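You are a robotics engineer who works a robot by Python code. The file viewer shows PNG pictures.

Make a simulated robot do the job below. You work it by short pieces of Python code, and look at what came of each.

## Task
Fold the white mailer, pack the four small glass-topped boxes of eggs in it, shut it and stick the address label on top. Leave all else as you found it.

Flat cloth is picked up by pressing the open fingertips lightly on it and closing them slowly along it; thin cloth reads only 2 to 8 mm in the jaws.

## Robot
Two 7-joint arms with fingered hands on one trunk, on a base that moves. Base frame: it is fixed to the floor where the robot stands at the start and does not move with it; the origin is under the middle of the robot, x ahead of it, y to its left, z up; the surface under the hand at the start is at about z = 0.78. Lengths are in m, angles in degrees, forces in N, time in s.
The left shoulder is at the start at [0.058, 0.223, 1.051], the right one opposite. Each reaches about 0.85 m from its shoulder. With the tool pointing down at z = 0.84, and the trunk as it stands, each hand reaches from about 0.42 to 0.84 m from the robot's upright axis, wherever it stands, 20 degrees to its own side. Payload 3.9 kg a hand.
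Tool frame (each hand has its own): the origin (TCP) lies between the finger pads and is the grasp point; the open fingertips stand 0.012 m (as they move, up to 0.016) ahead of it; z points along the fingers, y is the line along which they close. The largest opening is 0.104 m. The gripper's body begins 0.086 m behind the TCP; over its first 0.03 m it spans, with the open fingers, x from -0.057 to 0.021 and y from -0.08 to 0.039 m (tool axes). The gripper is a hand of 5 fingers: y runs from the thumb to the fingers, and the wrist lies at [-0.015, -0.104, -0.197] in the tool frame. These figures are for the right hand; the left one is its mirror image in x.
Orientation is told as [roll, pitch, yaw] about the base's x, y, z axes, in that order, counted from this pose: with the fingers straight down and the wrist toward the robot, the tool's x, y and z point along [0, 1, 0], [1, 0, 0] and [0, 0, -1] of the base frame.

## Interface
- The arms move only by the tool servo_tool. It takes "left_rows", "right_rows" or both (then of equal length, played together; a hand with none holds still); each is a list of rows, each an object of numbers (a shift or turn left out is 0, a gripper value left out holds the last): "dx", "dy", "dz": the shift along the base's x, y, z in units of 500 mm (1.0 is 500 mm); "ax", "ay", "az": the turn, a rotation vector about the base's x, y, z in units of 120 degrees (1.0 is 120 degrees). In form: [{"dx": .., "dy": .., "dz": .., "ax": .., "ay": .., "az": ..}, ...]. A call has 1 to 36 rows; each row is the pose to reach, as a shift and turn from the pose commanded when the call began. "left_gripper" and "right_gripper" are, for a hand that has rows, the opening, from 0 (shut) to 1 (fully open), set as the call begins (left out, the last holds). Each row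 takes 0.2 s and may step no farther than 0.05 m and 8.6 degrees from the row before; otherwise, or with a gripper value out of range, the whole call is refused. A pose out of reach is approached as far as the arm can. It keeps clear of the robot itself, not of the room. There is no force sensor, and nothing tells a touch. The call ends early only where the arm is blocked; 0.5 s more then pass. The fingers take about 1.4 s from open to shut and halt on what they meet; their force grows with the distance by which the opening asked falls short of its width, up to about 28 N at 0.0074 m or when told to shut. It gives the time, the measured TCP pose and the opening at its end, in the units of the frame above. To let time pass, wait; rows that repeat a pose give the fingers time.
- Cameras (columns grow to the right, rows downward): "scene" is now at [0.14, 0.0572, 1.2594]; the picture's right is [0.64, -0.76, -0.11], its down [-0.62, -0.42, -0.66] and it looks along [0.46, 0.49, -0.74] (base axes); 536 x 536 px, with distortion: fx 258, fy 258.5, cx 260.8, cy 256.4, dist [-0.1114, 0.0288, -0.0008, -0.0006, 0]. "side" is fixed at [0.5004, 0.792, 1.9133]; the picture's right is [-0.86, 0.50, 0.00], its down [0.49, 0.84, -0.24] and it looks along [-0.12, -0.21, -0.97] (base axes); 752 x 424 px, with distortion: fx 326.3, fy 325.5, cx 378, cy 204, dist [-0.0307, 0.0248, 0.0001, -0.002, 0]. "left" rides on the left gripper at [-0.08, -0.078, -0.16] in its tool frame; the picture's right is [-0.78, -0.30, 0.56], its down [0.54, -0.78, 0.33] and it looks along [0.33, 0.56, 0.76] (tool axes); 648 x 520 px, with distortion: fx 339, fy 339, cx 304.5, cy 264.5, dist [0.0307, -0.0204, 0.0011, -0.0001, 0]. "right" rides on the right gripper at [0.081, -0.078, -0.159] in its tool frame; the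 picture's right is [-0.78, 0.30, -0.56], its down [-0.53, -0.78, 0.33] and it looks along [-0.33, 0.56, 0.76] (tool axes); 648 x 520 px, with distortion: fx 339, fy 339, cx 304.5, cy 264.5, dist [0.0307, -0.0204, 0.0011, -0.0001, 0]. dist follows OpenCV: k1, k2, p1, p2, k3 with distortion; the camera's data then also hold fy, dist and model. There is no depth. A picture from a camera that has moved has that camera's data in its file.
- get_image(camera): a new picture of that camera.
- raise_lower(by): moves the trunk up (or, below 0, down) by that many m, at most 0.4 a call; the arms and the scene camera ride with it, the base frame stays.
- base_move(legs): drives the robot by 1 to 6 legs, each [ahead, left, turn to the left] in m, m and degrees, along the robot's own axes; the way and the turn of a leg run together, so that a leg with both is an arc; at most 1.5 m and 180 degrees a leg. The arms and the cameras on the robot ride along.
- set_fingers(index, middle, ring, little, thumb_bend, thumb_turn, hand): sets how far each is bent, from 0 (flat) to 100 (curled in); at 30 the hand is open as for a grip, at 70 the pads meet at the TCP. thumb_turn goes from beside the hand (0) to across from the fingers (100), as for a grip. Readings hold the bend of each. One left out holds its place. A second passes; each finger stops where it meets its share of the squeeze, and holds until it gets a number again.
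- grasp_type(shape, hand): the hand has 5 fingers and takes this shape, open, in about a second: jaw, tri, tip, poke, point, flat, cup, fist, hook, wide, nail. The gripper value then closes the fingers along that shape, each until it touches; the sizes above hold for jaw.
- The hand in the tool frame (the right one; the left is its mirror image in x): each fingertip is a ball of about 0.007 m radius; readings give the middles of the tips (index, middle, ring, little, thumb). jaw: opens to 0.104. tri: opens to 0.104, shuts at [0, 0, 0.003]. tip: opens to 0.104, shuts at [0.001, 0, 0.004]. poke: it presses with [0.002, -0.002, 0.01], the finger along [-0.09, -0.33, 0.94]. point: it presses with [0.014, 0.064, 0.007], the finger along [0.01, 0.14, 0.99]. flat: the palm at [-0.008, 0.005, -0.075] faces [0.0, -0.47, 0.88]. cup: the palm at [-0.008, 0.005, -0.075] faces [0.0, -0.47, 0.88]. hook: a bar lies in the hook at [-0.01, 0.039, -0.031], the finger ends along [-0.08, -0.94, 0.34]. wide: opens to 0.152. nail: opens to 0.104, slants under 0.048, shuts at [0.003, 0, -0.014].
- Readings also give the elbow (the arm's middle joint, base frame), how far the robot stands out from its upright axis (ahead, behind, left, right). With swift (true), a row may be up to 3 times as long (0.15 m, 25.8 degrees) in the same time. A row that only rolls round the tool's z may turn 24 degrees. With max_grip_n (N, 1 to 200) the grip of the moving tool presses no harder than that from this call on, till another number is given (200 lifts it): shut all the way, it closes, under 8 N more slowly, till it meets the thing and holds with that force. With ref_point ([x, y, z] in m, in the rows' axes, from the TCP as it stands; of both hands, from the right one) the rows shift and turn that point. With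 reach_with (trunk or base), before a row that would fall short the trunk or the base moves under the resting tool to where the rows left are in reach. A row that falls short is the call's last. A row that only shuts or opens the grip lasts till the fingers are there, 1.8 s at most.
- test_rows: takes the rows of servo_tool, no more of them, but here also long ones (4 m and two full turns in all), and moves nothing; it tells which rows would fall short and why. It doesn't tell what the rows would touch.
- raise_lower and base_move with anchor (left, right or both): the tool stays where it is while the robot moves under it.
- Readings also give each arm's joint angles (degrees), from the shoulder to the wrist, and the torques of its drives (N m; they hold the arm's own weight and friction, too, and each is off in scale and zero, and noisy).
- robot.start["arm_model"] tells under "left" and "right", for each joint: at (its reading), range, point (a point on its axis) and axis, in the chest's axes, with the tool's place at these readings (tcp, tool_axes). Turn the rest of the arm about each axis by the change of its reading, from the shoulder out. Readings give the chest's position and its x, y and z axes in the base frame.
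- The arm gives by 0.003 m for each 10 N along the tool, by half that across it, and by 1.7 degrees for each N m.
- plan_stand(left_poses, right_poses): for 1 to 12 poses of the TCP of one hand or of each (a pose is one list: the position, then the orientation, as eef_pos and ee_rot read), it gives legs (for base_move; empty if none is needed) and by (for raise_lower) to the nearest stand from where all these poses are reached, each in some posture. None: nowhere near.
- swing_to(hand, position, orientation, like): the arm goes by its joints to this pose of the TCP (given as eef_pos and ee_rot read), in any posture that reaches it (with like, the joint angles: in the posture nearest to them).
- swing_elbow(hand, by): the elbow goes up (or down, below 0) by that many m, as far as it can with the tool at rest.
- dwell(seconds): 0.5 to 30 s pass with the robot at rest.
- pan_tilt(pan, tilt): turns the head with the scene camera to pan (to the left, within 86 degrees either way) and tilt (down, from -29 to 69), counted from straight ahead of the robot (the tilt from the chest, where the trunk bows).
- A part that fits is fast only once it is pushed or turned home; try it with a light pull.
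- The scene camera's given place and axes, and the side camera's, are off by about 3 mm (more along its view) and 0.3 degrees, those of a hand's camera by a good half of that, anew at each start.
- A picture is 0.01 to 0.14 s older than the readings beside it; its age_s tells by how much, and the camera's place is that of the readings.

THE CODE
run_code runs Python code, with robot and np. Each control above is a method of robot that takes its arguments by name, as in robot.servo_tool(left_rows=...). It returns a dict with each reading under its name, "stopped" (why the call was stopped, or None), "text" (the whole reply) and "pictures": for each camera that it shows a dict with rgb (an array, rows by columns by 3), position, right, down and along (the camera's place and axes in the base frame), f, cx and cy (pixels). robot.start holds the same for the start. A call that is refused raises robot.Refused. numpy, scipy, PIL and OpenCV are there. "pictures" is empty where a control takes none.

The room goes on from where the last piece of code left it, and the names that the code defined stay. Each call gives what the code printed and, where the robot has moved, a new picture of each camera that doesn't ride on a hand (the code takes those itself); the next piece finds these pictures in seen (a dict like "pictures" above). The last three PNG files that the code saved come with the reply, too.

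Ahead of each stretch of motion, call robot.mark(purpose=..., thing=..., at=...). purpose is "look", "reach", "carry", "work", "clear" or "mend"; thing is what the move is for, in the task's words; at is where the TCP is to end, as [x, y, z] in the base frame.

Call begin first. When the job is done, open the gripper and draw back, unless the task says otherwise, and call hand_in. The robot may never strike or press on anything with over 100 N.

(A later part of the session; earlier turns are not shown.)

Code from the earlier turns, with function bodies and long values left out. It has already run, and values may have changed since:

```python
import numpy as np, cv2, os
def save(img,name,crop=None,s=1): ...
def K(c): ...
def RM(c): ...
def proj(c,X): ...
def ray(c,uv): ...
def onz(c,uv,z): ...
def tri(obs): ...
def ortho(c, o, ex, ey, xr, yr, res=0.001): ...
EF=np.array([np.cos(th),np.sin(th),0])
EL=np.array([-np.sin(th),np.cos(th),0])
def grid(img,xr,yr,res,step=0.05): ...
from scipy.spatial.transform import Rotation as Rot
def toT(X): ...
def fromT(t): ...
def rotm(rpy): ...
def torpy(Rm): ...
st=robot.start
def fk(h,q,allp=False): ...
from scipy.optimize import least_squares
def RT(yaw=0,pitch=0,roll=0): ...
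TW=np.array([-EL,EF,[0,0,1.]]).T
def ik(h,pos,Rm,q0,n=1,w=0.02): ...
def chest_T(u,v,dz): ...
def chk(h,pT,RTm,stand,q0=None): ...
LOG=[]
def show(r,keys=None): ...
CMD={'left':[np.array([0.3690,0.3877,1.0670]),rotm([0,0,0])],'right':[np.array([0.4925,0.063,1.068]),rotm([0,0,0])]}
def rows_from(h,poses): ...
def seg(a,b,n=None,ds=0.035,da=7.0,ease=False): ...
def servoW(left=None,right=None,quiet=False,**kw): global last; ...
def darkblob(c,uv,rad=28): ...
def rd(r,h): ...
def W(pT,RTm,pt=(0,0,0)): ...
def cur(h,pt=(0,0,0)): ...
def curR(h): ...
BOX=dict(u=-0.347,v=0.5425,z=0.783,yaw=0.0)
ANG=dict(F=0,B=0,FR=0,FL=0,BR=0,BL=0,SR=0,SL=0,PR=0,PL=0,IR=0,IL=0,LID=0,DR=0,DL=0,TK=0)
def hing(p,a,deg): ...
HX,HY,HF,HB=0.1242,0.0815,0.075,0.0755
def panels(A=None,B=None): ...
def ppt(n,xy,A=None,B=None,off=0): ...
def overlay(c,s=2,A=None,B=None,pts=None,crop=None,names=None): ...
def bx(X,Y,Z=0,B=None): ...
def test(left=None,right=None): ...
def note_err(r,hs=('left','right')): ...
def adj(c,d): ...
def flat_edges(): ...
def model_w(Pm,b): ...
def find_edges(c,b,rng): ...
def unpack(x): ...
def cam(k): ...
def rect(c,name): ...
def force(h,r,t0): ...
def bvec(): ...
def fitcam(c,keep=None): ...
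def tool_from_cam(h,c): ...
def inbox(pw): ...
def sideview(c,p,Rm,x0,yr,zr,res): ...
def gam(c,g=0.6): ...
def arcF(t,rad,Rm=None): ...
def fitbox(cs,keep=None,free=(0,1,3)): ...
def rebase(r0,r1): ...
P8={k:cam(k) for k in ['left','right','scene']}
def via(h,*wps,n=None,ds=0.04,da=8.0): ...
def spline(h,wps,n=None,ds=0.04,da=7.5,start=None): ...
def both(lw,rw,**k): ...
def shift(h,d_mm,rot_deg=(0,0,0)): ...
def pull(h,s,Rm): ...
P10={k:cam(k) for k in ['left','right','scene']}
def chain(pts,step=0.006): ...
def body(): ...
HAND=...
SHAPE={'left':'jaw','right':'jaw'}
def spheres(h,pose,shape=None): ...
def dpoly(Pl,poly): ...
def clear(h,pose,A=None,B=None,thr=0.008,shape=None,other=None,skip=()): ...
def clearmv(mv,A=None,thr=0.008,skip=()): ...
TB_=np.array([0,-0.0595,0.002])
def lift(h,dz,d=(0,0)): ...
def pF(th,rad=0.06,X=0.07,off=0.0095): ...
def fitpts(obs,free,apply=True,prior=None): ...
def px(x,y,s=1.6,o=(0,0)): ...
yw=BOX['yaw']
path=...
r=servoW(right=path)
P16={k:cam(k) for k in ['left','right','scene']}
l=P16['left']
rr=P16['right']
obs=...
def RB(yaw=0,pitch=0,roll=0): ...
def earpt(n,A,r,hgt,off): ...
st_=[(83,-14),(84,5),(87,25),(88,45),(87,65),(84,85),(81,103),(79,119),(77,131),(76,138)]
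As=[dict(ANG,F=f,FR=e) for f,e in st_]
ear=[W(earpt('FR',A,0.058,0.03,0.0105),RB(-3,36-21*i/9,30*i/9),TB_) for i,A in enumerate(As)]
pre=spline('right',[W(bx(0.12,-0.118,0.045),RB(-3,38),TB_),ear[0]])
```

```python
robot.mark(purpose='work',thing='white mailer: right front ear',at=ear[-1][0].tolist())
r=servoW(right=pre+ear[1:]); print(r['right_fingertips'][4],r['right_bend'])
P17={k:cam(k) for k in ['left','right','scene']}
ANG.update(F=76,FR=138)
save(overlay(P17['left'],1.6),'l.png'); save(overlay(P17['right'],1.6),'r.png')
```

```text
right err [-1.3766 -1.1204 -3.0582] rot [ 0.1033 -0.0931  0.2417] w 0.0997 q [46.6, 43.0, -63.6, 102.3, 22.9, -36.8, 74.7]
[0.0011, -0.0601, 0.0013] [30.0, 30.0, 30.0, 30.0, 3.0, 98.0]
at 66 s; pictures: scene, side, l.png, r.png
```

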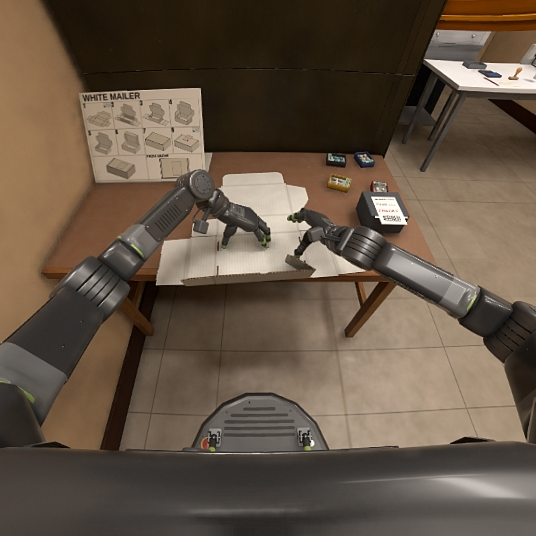

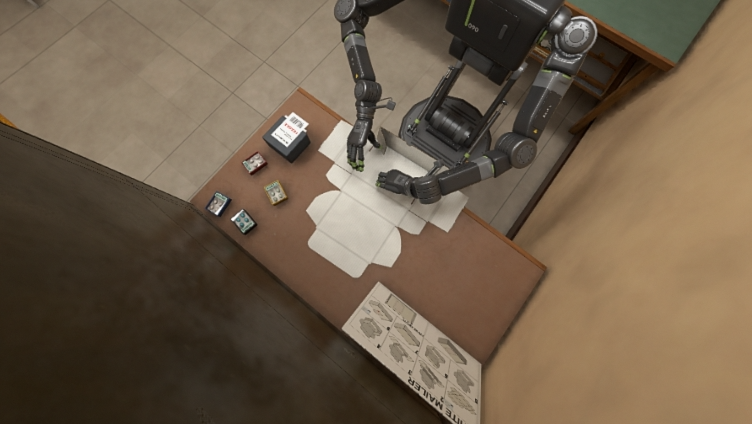

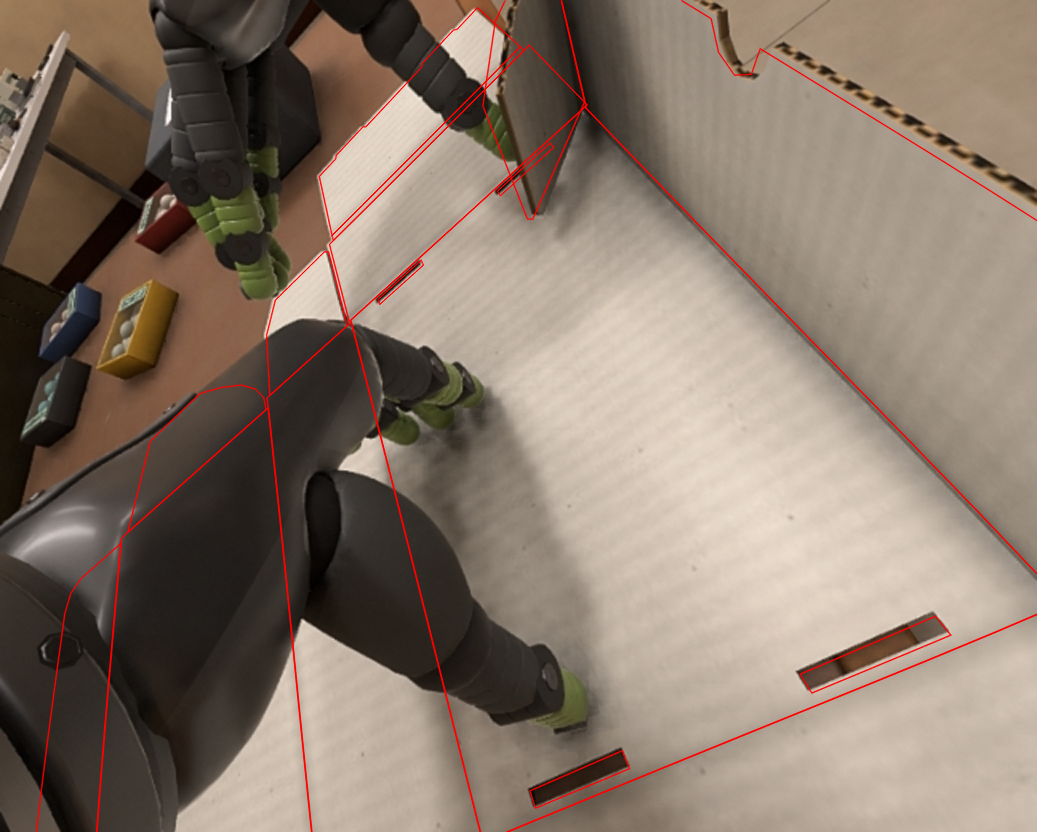

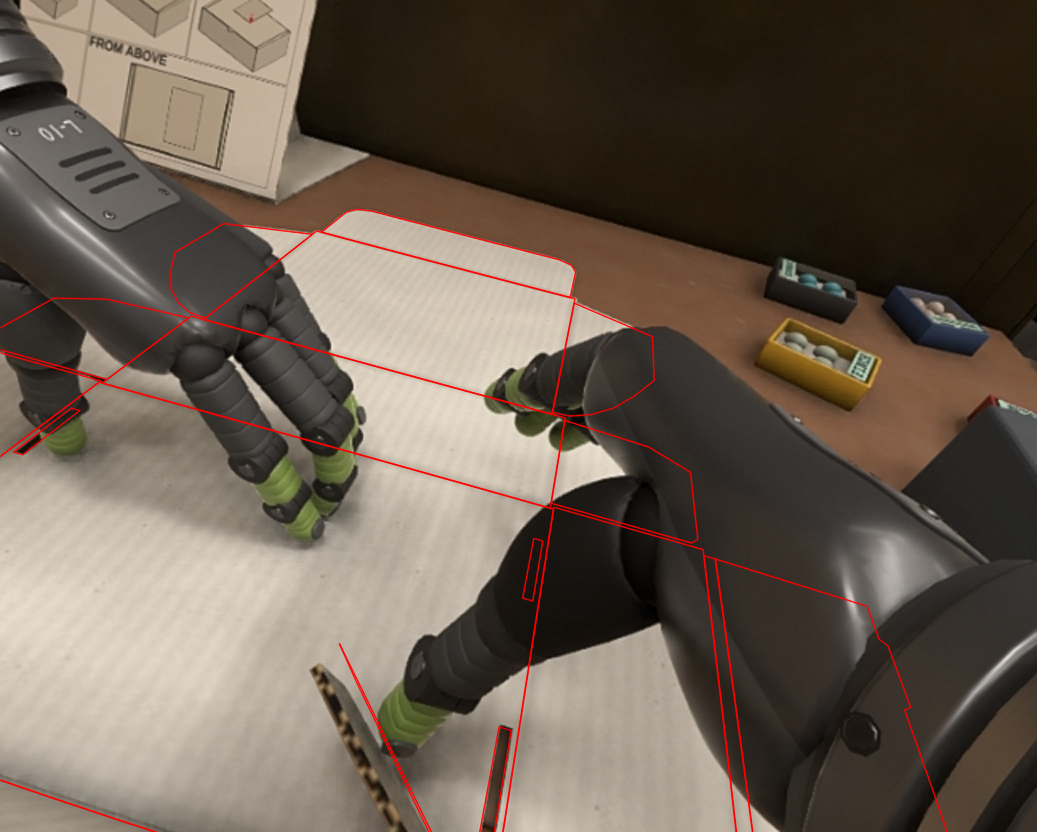

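```python
l=P17['left'];rr=P17['right']
obs=[(l,px(780,47),'F',(-0.011,-HY-HF)),(l,px(950,146),'F',(-0.1,-HY-HF),(0.1,-HY-HF)),(l,px(538,213),'FR',(0.198,-HY-0.005)),(l,px(501,88),'FR',(0.1995,-HY-0.057)),(rr,px(316,667),'FR',(0.1995,-HY-0.057))]
fitpts(obs,['F','FR'])
b0_=inbox(TW@cur('right',TB_))
rw=[W(bx(0.112,-0.025,0.048),RB(-3,15,27),TB_),W(bx(0.142,-0.02,0.085),RB(0,12,20),TB_),W(bx(0.10,-0.07,0.135),RB(5,5,5),TB_),W(bx(0.0,-0.115,0.125),RB(8,-5,0))]
lw=[lift('left',0.04),W(bx(-0.12,0.05,0.115),RB(-85,15)),W(bx(-0.22,0.08,0.15),RB(-78,35))]
mv=both(lw,rw); test(**mv); clearmv(mv,A=dict(ANG,F=83,FR=85),thr=0.005)
robot.mark(purpose='reach',thing='white mailer: back wall',at=mv['left'][-1][0].tolist())
r=servoW(**mv); note_err(r)
r=robot.grasp_type(shape='flat',hand='left'); LOG.append(r); last=r
print(r['left_fingertips'],r['left_bend'],r['left_grip_width'],r['right_fingertips'],r['right_bend'])
for h in CMD: print(h,(np.array(r[h+'_eef_pos'])-CMD[h][0])@TW*1000)
P18={k:cam(k) for k in ['left','right','scene']}
ANG.update(F=83,FR=85)
save(overlay(P18['left'],1.6),'l.png'); save(overlay(P18['right'],1.6),'r.png'); save(overlay(P18['scene'],5,crop=(140,160,380,330)),'s.png')
```

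```text
{'F': 73.589, 'FR': 142.6901} res [ 0.1 -4.3 -2.1  1.3  1.3 -0.3  3.5 -1.1 -1.7]
every row is in reach
left fingertips at the last pose, as now bent (base frame): [[0.256, 0.664, 0.962], [0.27, 0.674, 0.962], [0.282, 0.686, 0.965], [0.286, 0.706, 0.979], [0.199, 0.744, 0.896]]
right fingertips at the last pose, as now bent (base frame): [[0.195, 0.462, 0.896], [0.205, 0.448, 0.895], [0.216, 0.435, 0.899], [0.223, 0.422, 0.918], [0.099, 0.388, 0.91]]
0 right {'thumb-FR': -8}
left err [-0.0049 -0.1524 -2.    ] rot [ 0.2433 -0.2399  0.0828] w 0.0973 q [52.5, 32.4, -21.5, 57.0, 107.4, -80.0, -75.3]
right err [-3.6797 -3.4473  0.3   ] rot [ 0.1423 -0.1716  0.3849] w 0.0997 q [73.1, 24.4, -78.2, 119.3, 44.1, -94.2, 74.8]
[[-0.0108, 0.0912, -0.0181], [0.0106, 0.1042, -0.0183], [0.0322, 0.0942, -0.0211], [0.0539, 0.0718, -0.0317], [-0.0485, 0.051, -0.044]] [4.0, 1.0, 3.0, 4.0, 73.0, 18.0] 0.0 [[0.0063, 0.059, 0.0033], [-0.0111, 0.0593, 0.0044], [-0.0284, 0.0606, 0.0004], [-0.0435, 0.057, -0.019], [-0.0002, -0.0591, 0.0]] [30.0, 30.0, 30.0, 30.0, 9.0, 97.0]
left [-0.0049 -0.1524 -2.    ]
right [-3.7726 -3.4105  0.2   ]
at 72 s; pictures: scene, side, l.png, r.png, s.png
```

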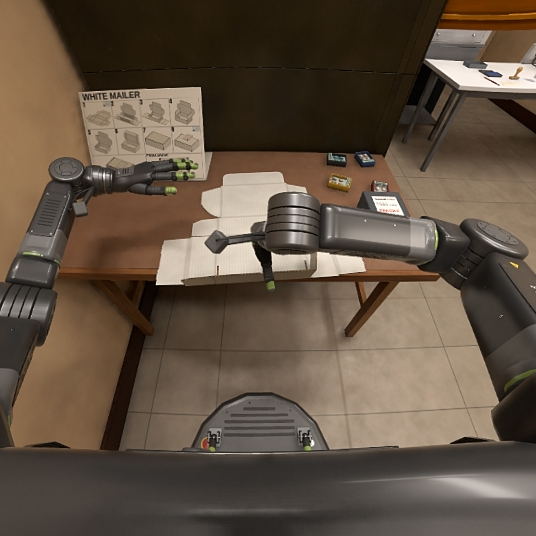

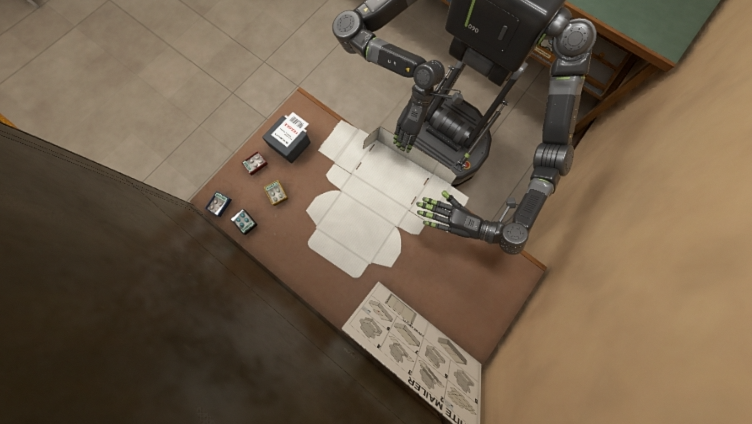

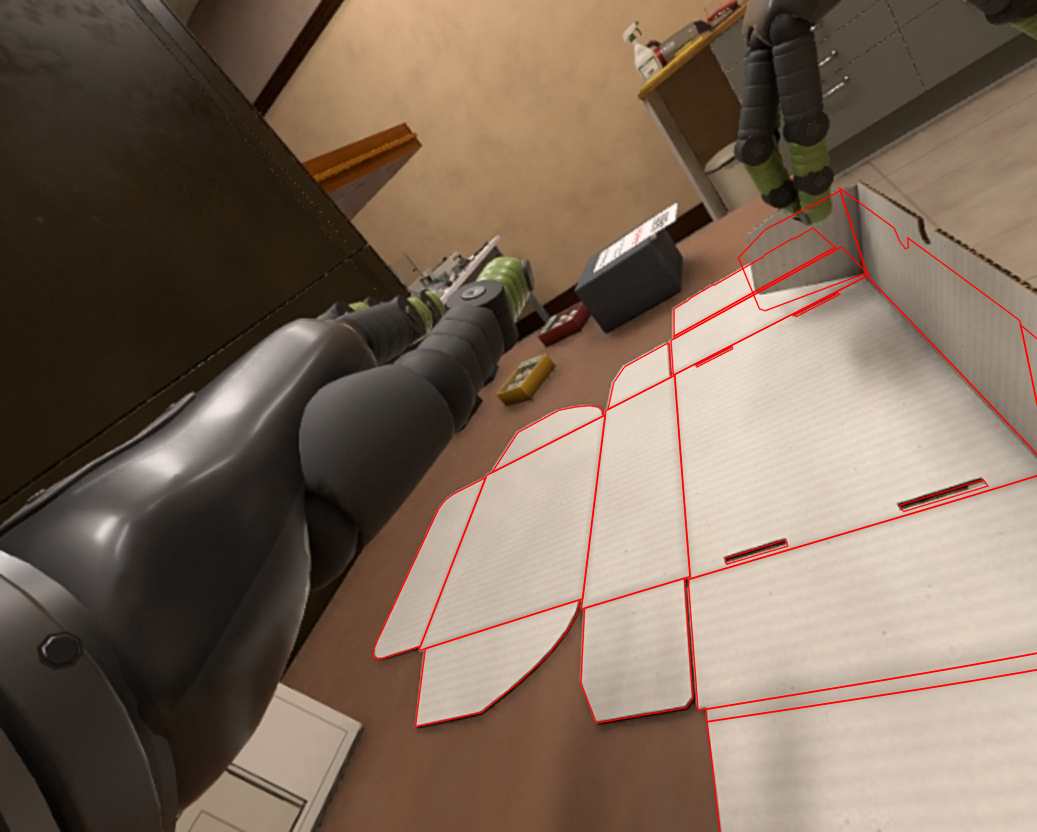

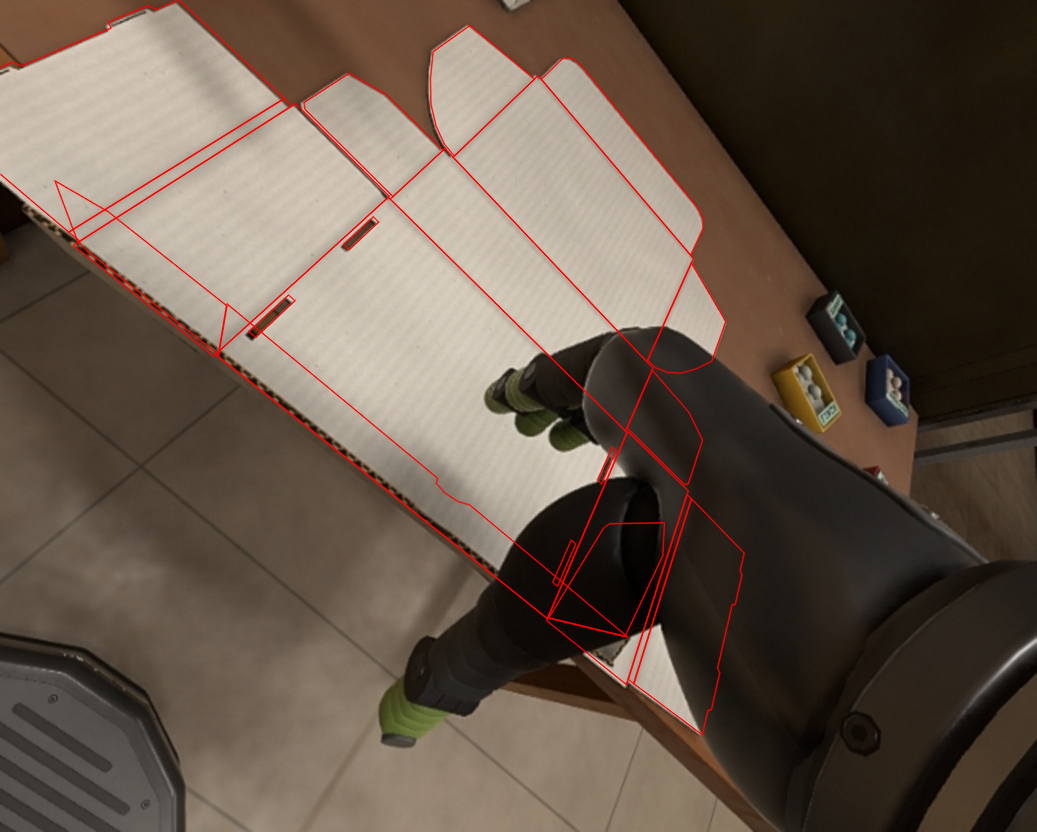

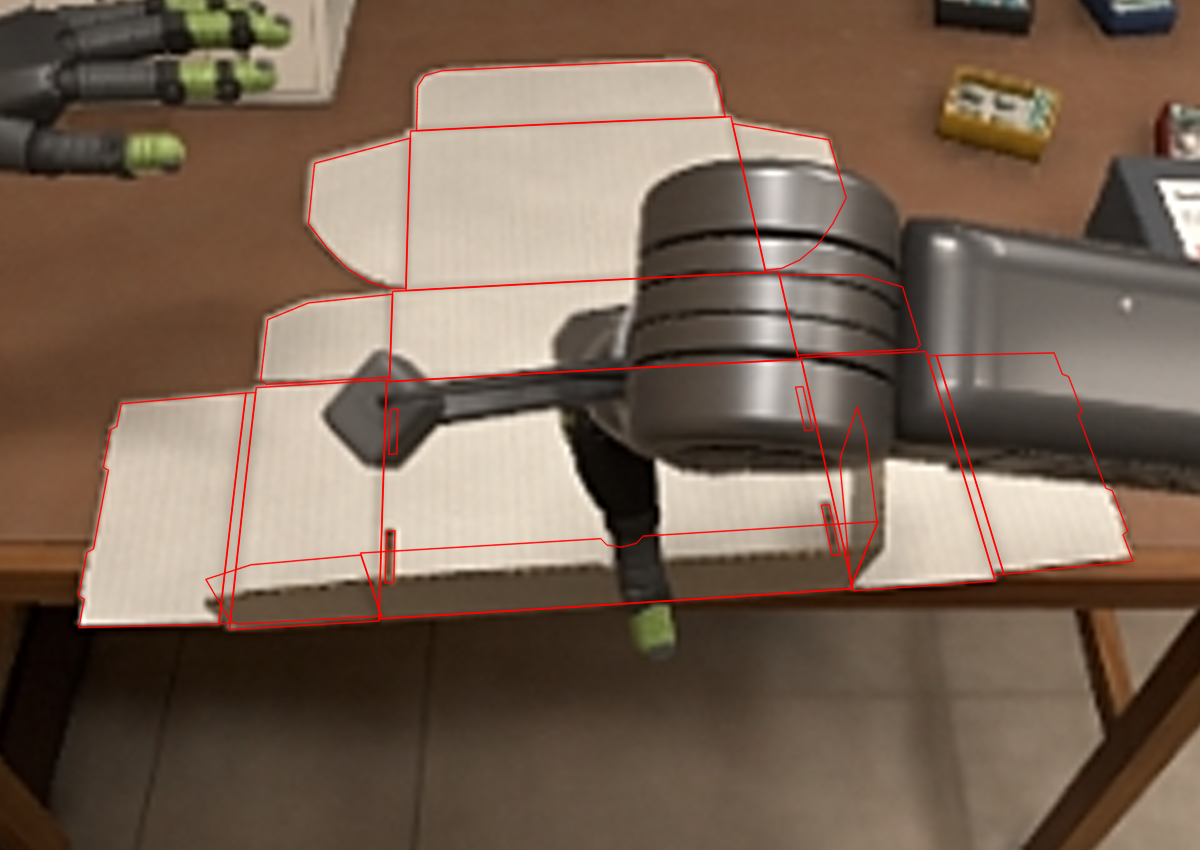

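```python
l=P18['left'];rr=P18['right']
obs=[(l,px(861,184),'F',(0.1225,-HY-HF)),(l,px(921,219),'F',(0.011,-HY-HF)),(l,px(930,227),'F',(-0.011,-HY-HF)),(l,px(1000,268),'F',(-0.1,-HY-HF),(0.1,-HY-HF)),(rr,px(350,458),'F',(-0.1,-HY-HF),(0.1,-HY-HF)),(l,px(755,292),'FR',(0.198,-HY-0.005)),(l,px(746,240),'FR',(0.1995,-HY-0.057))]
fitpts(obs,['F','FR'])
r=robot.dwell(seconds=5); LOG.append(r); last=r
P19={k:cam(k) for k in ['left','right','scene']}
save(np.vstack([P18['left']['rgb'][100:210,450:648],P19['left']['rgb'][100:210,450:648]]),'l.png',None,5)
save(np.vstack([P18['right']['rgb'][200:330,80:300],P19['right']['rgb'][200:330,80:300]]),'r.png',None,4)
```

```text
{'F': 73.6912, 'FR': 82.5787} res [-0.6 -2.9  0.  -1.2  4.7  0.2 -0.5  6.   2.4  1.8 -0.1 -2.1]
at 77 s; pictures: scene, side, l.png, r.png
```

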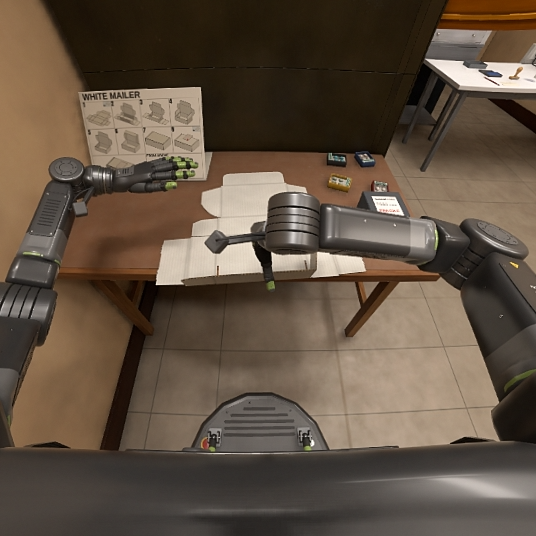

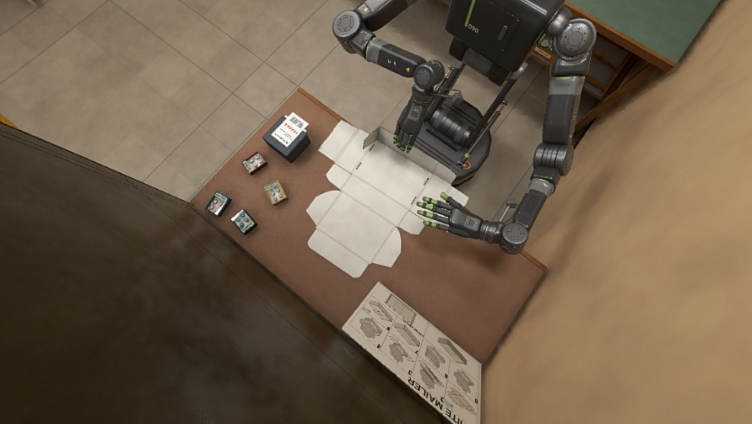

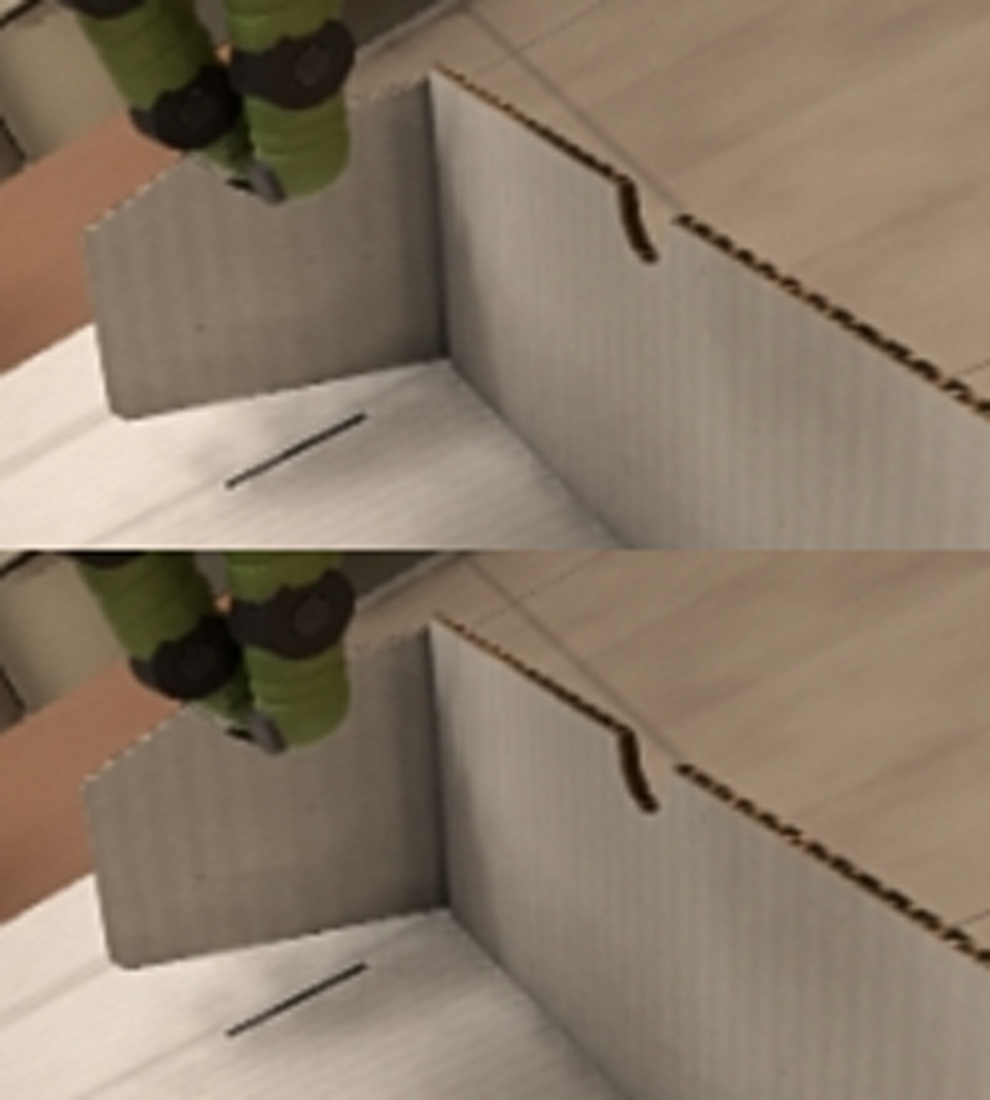

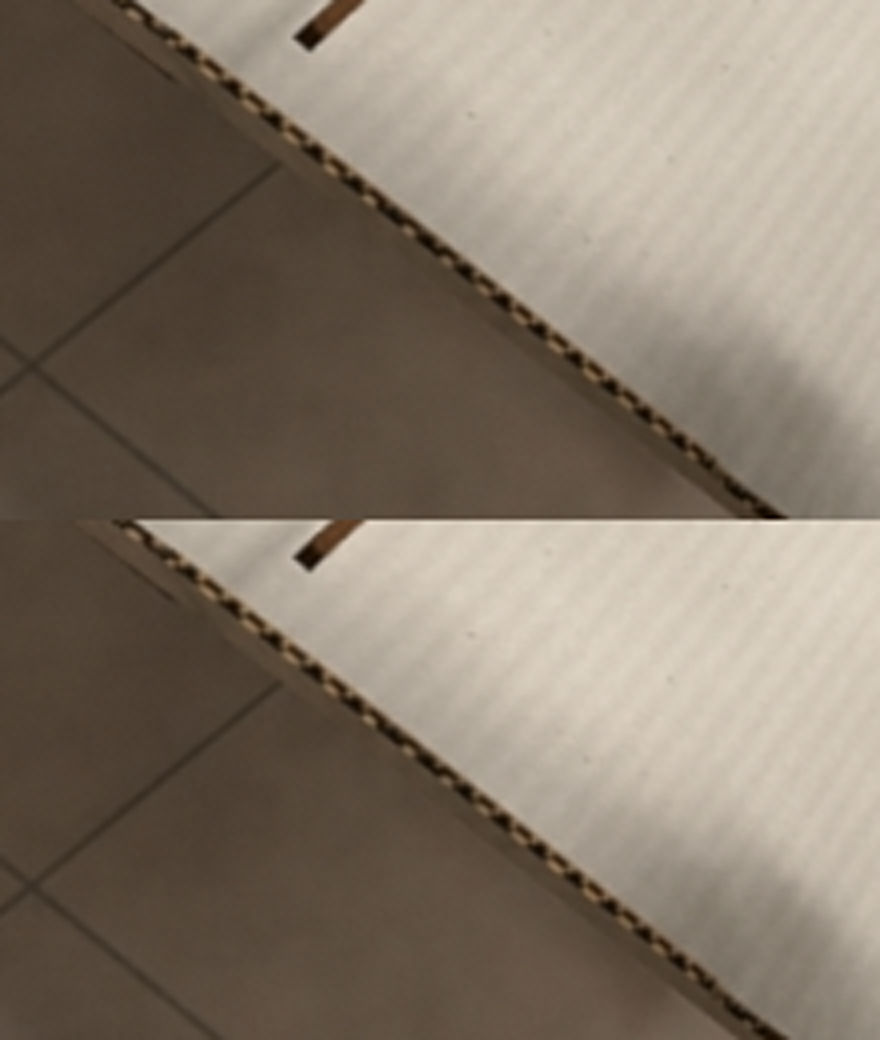

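```python
print([ (i,x['t']) for i,x in enumerate(LOG)])
def greg(h,r):
    q=r[h+'_joint angles']; pos,Rm,pts,axs=fk(h,q,True); g=np.array(r['chest axes'])@np.array([0,0,9.81])
    sx=-1 if h=='left' else 1
    locs=[(pts[2],2),(pts[3],3),(pts[4],4),(pts[5],5),(pts[6],7),(pos,7),(pts[6]+Rm@[0.05*sx,0,0],7),(pts[6]+Rm@[0,0.05,0],7)]
    A=np.zeros((7,len(locs)))
    for k,(p,nj) in enumerate(locs):
        for j in range(nj): A[j,k]=np.cross(axs[j],p-pts[j])@g
    return A
def fitgrav(free):
    data=[(h,greg(h,r),np.array(r[h+'_joint torques'])) for h,r in free]; nz=np.array([.6,.6,.4,.4,.2,.2,.1])
    def f(x):
        res=[]
        for h,A,t in data:
            o=8+(14 if h=='left' else 0); res.append(((A@x[:8])*(1+x[o:o+7])+x[o+7:o+14]-t)/nz)
        return np.r_[np.concatenate(res),x[:8]/5,np.tile(np.r_[[1/0.06]*7,1/nz/1.5],2)*x[8:]]
    s=least_squares(f,np.r_[np.ones(8)*0.5,np.zeros(28)]); print('grav',s.x[:8],'rms',np.sqrt(np.mean(s.fun[:7*len(data)].reshape(-1,7)**2,0))*nz); return s.x
def extf(h,r,pt=(0,0,0)):
    x=GX;o=8+(14 if h=='left' else 0); nz=np.array([.6,.6,.4,.4,.2,.2,.1])
    dt=(np.array(r[h+'_joint torques'])-x[o+7:o+14])/(1+x[o:o+7])-greg(h,r)@x[:8]
    pos,Rm,pts,axs=fk(h,r[h+'_joint angles'],True); J=np.cross(axs,pos+Rm@np.array(pt)-pts)
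    F=np.linalg.lstsq(J/nz[:,None],-dt/nz,rcond=None)[0]
    return np.round(TW.T@np.array(r['chest axes']).T@F,1)
byt=lambda t:min(LOG,key=lambda x:abs(x['t']-t))
FREE=[(h,st) for h in CMD]+[('left',byt(t)) for t in (1.8,9.9,17.3,27.5,70.5,77)]+[('right',byt(t)) for t in (1.8,6.8,12.7,17.3,22.5,27.5,34.2,42.5,57.6,70.5,77)]
GX=fitgrav(FREE)
for x_ in LOG[5:]: print(x_['t'],'L',extf('left',x_),'R',extf('right',x_,TB_))
```

```text
[(0, 1.8), (1, 6.8), (2, 9.9), (3, 12.7), (4, 14.2), (5, 17.3), (6, 18.4), (7, 19.6), (8, 20.6), (9, 22.5), (10, 24.6), (11, 27.9), (12, 30.8), (13, 34.2), (14, 36.7), (15, 39.8), (16, 42.5), (17, 45.8), (18, 54.9), (19, 57.6), (20, 64.5), (21, 70.5), (22, 71.6), (23, 76.6)]
grav [-5.082   2.0048  3.7996 -0.0097  0.1693  0.2626 -0.085   0.56  ] rms [0.4927 0.3811 0.2176 0.2925 0.0696 0.0644 0.026 ]
17.3 L [-0.1  0.   0.1] R [-0.2  0.5  0.5]
18.4 L [-0.6 -0.5  4.8] R [ 0.1 -0.8  1.2]
19.6 L [-0.4 -0.2  4.8] R [ 0.  -1.1  2.1]
20.6 L [-0.3  0.9  4.7] R [ 0.1 -5.1  5.3]
22.5 L [1.  0.5 5.3] R [ 0.5 -0.6  0.3]
24.6 L [-0.2 -1.5  6.3] R [ 0.2 -1.1  1.1]
27.9 L [ 0.2 -0.4  0. ] R [-0.2 -0.3 -0.1]
30.8 L [0.  1.7 5.7] R [-0.   4.5  4.5]
34.2 L [-1.3  1.6  9.6] R [ 0.1 -0.9  1. ]
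36.7 L [0.1 3.4 8.4] R [ 1.8 -5.5 -1.5]
39.8 L [2.5 2.5 9.2] R [ 0.3 -1.8  0.3]
42.5 L [2.2 1.6 9.7] R [ 0.7 -0.8  0.6]
45.8 L [ 1.7  3.1 10.6] R [ 0.2 -5.   5.8]
54.9 L [ 0.6  2.6 11.3] R [ 2.1 -8.   6.4]
57.6 L [ 0.3  1.5 12. ] R [-0.1  0.1  0.3]
64.5 L [-0.2  0.4 12.8] R [ 0.6  0.8 -0.2]
70.5 L [ 0.3  0.1 -0.3] R [-0.1 -0.1 -0. ]
71.6 L [-0.1 -0.3 -0.1] R [-0.5  0.2 -0.2]
76.6 L [ 0.2  0.  -0.2] R [-0.4 -0.  -0.3]
at 77 s; pictures: none, as the robot has not moved
```

```python
print(last['left_fingertips'],last['left_bend'])
ft=np.array(last['left_fingertips'])*[-1,1,1]
MCP=[(0.008,0.03,-0.078),(-0.011,0.036,-0.076),(-0.029,0.032,-0.078),(-0.047,0.022,-0.083)]
HAND['flat']=dict(body(),**{n:chain([tuple(ft[i])+(0.007,),tuple((ft[i]+MCP[i])/2)+(0.0085,),MCP[i]+(0.0095,)]) for i,n in enumerate(['index','middle','ring','little'])})
tb=np.array([0.012,-0.028,-0.1]); HAND['flat']['thumb']=chain([tuple(ft[4])+(0.008,),tuple(0.78*ft[4]+0.22*tb+[0.004,-0.002,0.003])+(0.011,),tuple(0.5*(ft[4]+tb)+[0.006,-0.003,0.004])+(0.012,),tuple(0.25*ft[4]+0.75*tb+[0.003,-0.002,0.003])+(0.016,),tuple(tb)+(0.014,)])
SHAPE['left']='flat'
def drawhand(img,c,h,s,pose=None,shape=None):
    for n,S in spheres(h,pose or CMD[h],shape).items():
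        for p in S[::2]:
            pw=TW@p[:3]; q=(proj(c,pw)+0.5)*s-0.5; z=(pw-c['position'])@c['along']
            if z>0.03 and q[0]>-500: cv2.circle(img,tuple(np.round(q).astype(int).tolist()),int(c['f']*p[3]/z*s),(0,255,255),1)
    return img
im=overlay(P19['scene'],6,names=[]); drawhand(im,P19['scene'],'left',6); save(im[130*6:240*6,40*6:230*6],'s.png')
FM=np.array(last['left_fingertips'][1])
def RZb(): return Rot.from_euler('z',BOX['yaw'],degrees=True).as_matrix()
def Rflat(psi,slope,nb):
    a=np.array([-np.sin(np.radians(psi))*np.cos(np.radians(slope)),np.cos(np.radians(psi))*np.cos(np.radians(slope)),-np.sin(np.radians(slope))])
    n=np.array(nb,float); n=n-(n@a)*a; n/=np.linalg.norm(n)
    e1=np.array([0,0.76,0.65]);e1/=np.linalg.norm(e1); e2=np.array([0,-e1[2],e1[1]])
    return RZb()@np.array([a,n,np.cross(a,n)]).T@np.array([e1,e2,np.cross(e1,e2)])
def backpose(th,dl,r_,psi,slope,roll,X=-0.10):
    A=dict(ANG,B=th,LID=dl); p=ppt('LID' if r_>HB else 'B',(X,HY+r_),A,off=-0.0095)
    return W(p,Rflat(psi,slope,(0,-np.sin(np.radians(roll)),np.cos(np.radians(roll)))),FM),A
plan=[(3,6,0.15,-70,13,8),(14,11,0.15,-70,12,20),(28,17,0.15,-72,12,38),(44,20,0.145,-75,12,55),(60,20,0.135,-78,13,72),(76,18,0.12,-80,15,88),(92,13,0.103,-80,18,102),(107,7,0.088,-78,22,115),(120,0,0.074,-75,26,126),(132,0,0.068,-72,28,136),(143,0,0.066,-70,30,145)]
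BP=[backpose(*p) for p in plan]
IT=np.array([0.006,0.059,0.003])
hold=W(bx(-0.088,-0.006,0.004),RB(3,0),IT)
for (ps,A),p in zip(BP,plan):
    print(p[:3],clear('left',ps,A,thr=0.0,other=hold),'| R',clear('right',hold,A,thr=0.0,skip=('base','table')))
def chk2(h,pose,dv,q0):
    cp=np.array(last['chest position'])+dv*EF; cR=np.array(last['chest axes']).T
    q,ep,er=ik(h,cR.T@(pose[0]-cp),cR.T@pose[1],q0); return q,round(ep,3),round(er,1),np.round(toT(cR@fk(h,q,True)[2][3]+cp),2)
for dv in (0.04,0.09):
    q=np.array(last['left_joint angles'],float); q[6]+=150
    for ps,A in BP[::2]:
        q,ep,er,el=chk2('left',ps,dv,q); print(dv,np.round(q),ep,er,el)
    print('R',chk2('right',hold,dv,last['right_joint angles']))
```

```text
[[-0.011, 0.0943, -0.0211], [0.0114, 0.1054, -0.0187], [0.0329, 0.0977, -0.0237], [0.0553, 0.0762, -0.0367], [-0.041, 0.0566, -0.0465]] [1.0, 0.0, 0.0, 0.0, 70.0, 0.0]
(3, 6, 0.15) {'index-LID': -7, 'index-DL': -8, 'middle-LID': -4, 'middle-DL': -8, 'ring-LID': -7, 'ring-DL': -8, 'little-LID': -1, 'little-DL': -1} | R {'thumb-F': -15}
(14, 11, 0.15) {'index-LID': -6, 'index-DL': -8, 'middle-LID': -5, 'middle-DL': -8, 'ring-LID': -8, 'ring-DL': -7} | R {'thumb-F': -15}
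(28, 17, 0.15) {'index-LID': -7, 'index-DL': -8, 'middle-LID': -5, 'middle-DL': -8, 'ring-LID': -7, 'ring-DL': -5} | R {'thumb-F': -15}
(44, 20, 0.145) {'index-LID': -6, 'index-DL': -8, 'middle-LID': -4, 'middle-DL': -9, 'ring-LID': -7, 'ring-DL': -7} | R {'thumb-F': -15}
(60, 20, 0.135) {'index-LID': -6, 'index-DL': -8, 'middle-LID': -3, 'middle-DL': -9, 'ring-LID': -6, 'ring-DL': -8, 'thumb-DL': -1} | R {'thumb-F': -15}
(76, 18, 0.12) {'index-LID': -6, 'index-DL': -9, 'middle-LID': -2, 'middle-DL': -10, 'ring-LID': -4, 'ring-DL': -9, 'little-DL': -2, 'thumb-DL': -4} | R {'thumb-F': -15}
(92, 13, 0.103) {'palm-DL': -2, 'index-LID': -6, 'index-DL': -10, 'middle-LID': -1, 'middle-DL': -9, 'ring-LID': -2, 'ring-DL': -8, 'little-BL': -6, 'thumb-DL': -5} | R {'thumb-F': -15}
(107, 7, 0.088) {'palm-DL': -7, 'index-LID': -6, 'index-DL': -9, 'middle-LID': 0, 'middle-DL': -4, 'ring-B': -1, 'ring-BL': 0, 'ring-DL': -2, 'little-BL': -5, 'thumb-DL': -5} | R {'thumb-F': -15}
(120, 0, 0.074) {'palm-DL': -8, 'index-LID': -7, 'index-DL': -7, 'middle-DL': -1, 'little-BL': -1, 'thumb-DL': -3} | R {'thumb-F': -15}
(132, 0, 0.068) {'palm-DL': -2, 'index-LID': -5, 'index-DL': -3, 'thumb-LID': -3, 'thumb-DL': -11} | R {'wrist-TK': -6, 'thumb-F': -15}
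(143, 0, 0.066) {'index-LID': -3, 'index-other middle': 15, 'thumb-DL': -5, 'thumb-other palm': 14, 'thumb-other index': 15} | R {'palm-LID': -12, 'palm-TK': 0, 'wrist-LID': -18, 'wrist-TK': -43, 'cam-TK': -12, 'thumb-F': -15, 'index-LID': -7, 'middle-LID': -10, 'ring-LID': -10, 'little-LID': -8}
0.04 [ 61.  12. -16.   7. 116. -75.  59.] 0.016 4.9 [-0.63  0.23  1.01]
0.04 [ 57.  15.  -8.  26. 103. -85.  43.] 0.0 0.0 [-0.65  0.21  0.99]
0.04 [ 46.  27. -23.  57. 115. -84.  23.] 0.0 0.0 [-0.71  0.16  0.96]
0.04 [ 40.  36. -30.  74. 113. -79.  -0.] 0.0 0.0 [-0.76  0.12  0.95]
0.04 [ 35.  43. -35.  88. 103. -68. -11.] 0.0 0.0 [-0.78  0.09  0.96]
0.04 [ 32.  47. -39.  96.  93. -59. -17.] 0.0 0.0 [-0.8   0.07  0.96]
R (array([ 64.0085,  10.026 , -91.905 , 101.5235,  23.8074, -86.4348,  86.6753]), np.float64(0.0), np.float64(0.0), array([-0.09,  0.24,  1.  ]))
0.09 [ 50.  12.   1.  26. 100. -80.  66.] 0.0 0.0 [-0.64  0.24  0.95]
0.09 [ 41.  20. -11.  54. 110. -79.  54.] 0.0 0.0 [-0.68  0.2   0.93]
0.09 [ 36.  32. -19.  74. 116. -81.  29.] 0.0 0.0 [-0.74  0.16  0.93]
0.09 [ 30.  41. -25.  87. 113. -76.   4.] 0.0 0.0 [-0.78  0.12  0.94]
0.09 [ 25.  48. -30.  99. 102. -65.  -8.] 0.0 0.0 [-0.81  0.1   0.96]
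0.09 [ 23.  53. -35. 107.  91. -55. -13.] 0.0 0.0 [-0.82  0.08  0.97]
R (array([ 64.3972,   9.2966, -96.7669, 109.1492,  22.8687, -92.2017,  94.3259]), np.float64(0.0), np.float64(0.0), array([-0.09,  0.29,  1.  ]))
at 77 s; pictures: s.png
```

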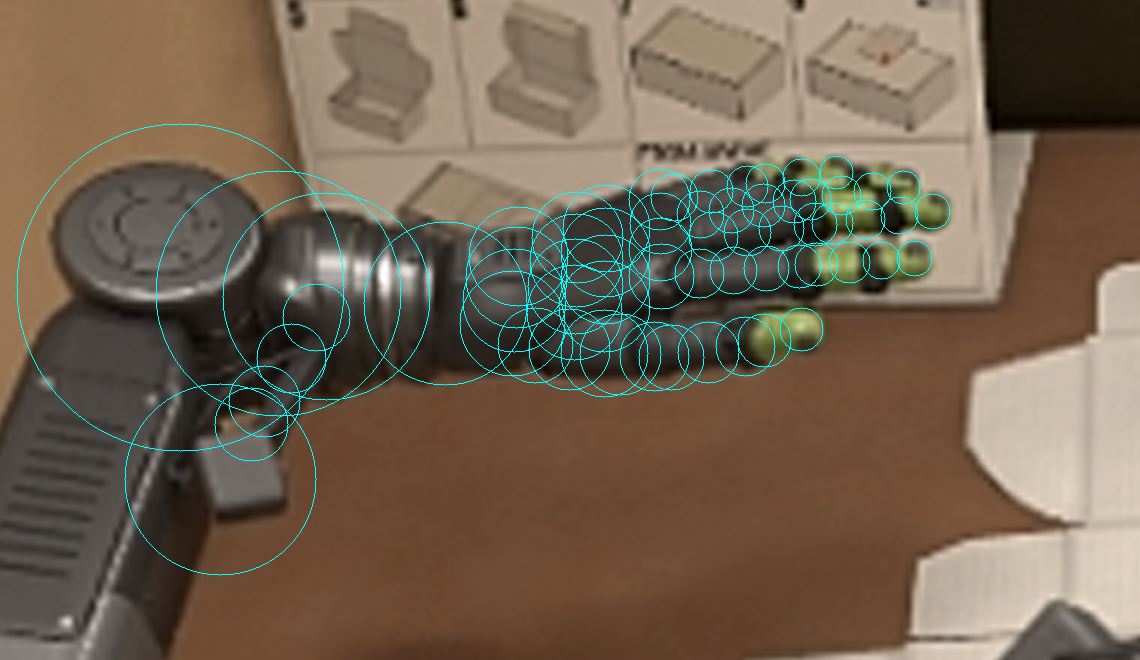

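```python
# where the table's edge is, from earlier hand-camera pictures
for c,pts in [(adj(P8['left'],np.zeros(6)),[px(620,590),px(700,748),px(690,560)]),(P16['left'],[px(838,664),px(915,636)])]:
    print(toT(onz(c,pts,0.7792))[:,:2])
r0=last
robot.mark(purpose='reach',thing='white mailer: back wall',at=(CMD['left'][0]+0.085*EF).tolist())
r=robot.base_move(legs=[[0.085,0,0]]); LOG.append(r); last=r
show(r,['robot x, y, heading']); print(toT(np.r_[r['robot x, y, heading'][:2],0]))
rebase(r0,r)
z0=[dict(dx=0.0)]
def cmdoff():
    "robot's own commanded pose minus my book-keeping (mm, table frame)"
    t=robot.test_rows(left_rows=z0,right_rows=z0); o={}
    for h in CMD:
        a=np.array(t[h+' fingertips at the last pose, as now bent (base frame)']); b=CMD[h][0]+np.array(last[h+'_fingertips'])@CMD[h][1].T
        o[h]=np.round((a-b).mean(0)@TW*1000,1)
    return o
print(cmdoff())
for h in CMD: print(h,(np.array(r[h+'_eef_pos'])-CMD[h][0])@TW*1000,np.degrees(Rot.from_matrix(rotm(r[h+'_ee_rot'])@CMD[h][1].T).as_rotvec())@TW)
P20={k:cam(k) for k in ['left','right','scene']}
for k in P20: print(k,fitbox([P20[k]],lambda p:p[:,1]>-0.08))
save(overlay(P20['right'],1.6),'r.png')
xr=(-0.7,-0.0);yr=(0.30,0.45)
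save(np.vstack([grid(ortho(c,[0,0,0.7792],-EL,EF,xr,yr,0.0005),xr,yr,0.0005,0.01*2) for c in (P8['left'],P10['left'],P20['right'])]),'e.png')
```

```text
[[-0.4223  0.3716]
 [-0.4678  0.3694]
 [-0.4236  0.3476]]
[[-0.4615  0.3676]
 [-0.4609  0.3494]]
t 78.4 stopped None
  left T [-0.573   0.5578  0.9297] rot [0.3, -35.3, -51.7] w 0.0 q [52.4, 32.5, -21.5, 57.1, 107.4, -80.1, -75.3] tau [14.69, 5.25, 4.65, 5.13, 1.21, 0.33, 0.01]
  right T [-0.3409  0.3774  0.9075] rot [-0.2, 4.9, 34.8] w 0.0997 q [73.0, 24.4, -78.2, 119.3, 44.1, -94.3, 74.8] tau [21.34, -0.11, 8.7, 1.56, -0.62, 0.17, 0.05]
  robot x, y, heading [-0.1544, 0.3055, 22.4]
[-0.3409 -0.0311  0.    ]
{'left': array([-1.7,  1.4, -0.4]), 'right': array([-6.2, -2.9,  0.7])}
left [-1.9502  2.4941 -1.7   ] [ 0.322  -0.2156 -0.2597]
right [-6.426  -3.3737  1.1   ] [ 0.1428 -0.1712  0.0849]
left {'u': np.float64(-0.34484887357462624), 'v': np.float64(0.4141031708220404), 'z': np.float64(0.7814), 'yaw': np.float64(4.985832214755659)}
right {'u': np.float64(-0.3456887871585399), 'v': np.float64(0.41094219654713515), 'z': np.float64(0.7814), 'yaw': np.float64(4.89599324453136)}
scene {'u': np.float64(-0.34708004406355875), 'v': np.float64(0.4140217273173909), 'z': np.float64(0.7814), 'yaw': np.float64(5.005150923850205)}
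at 78 s; pictures: scene, side, r.png, e.png
```

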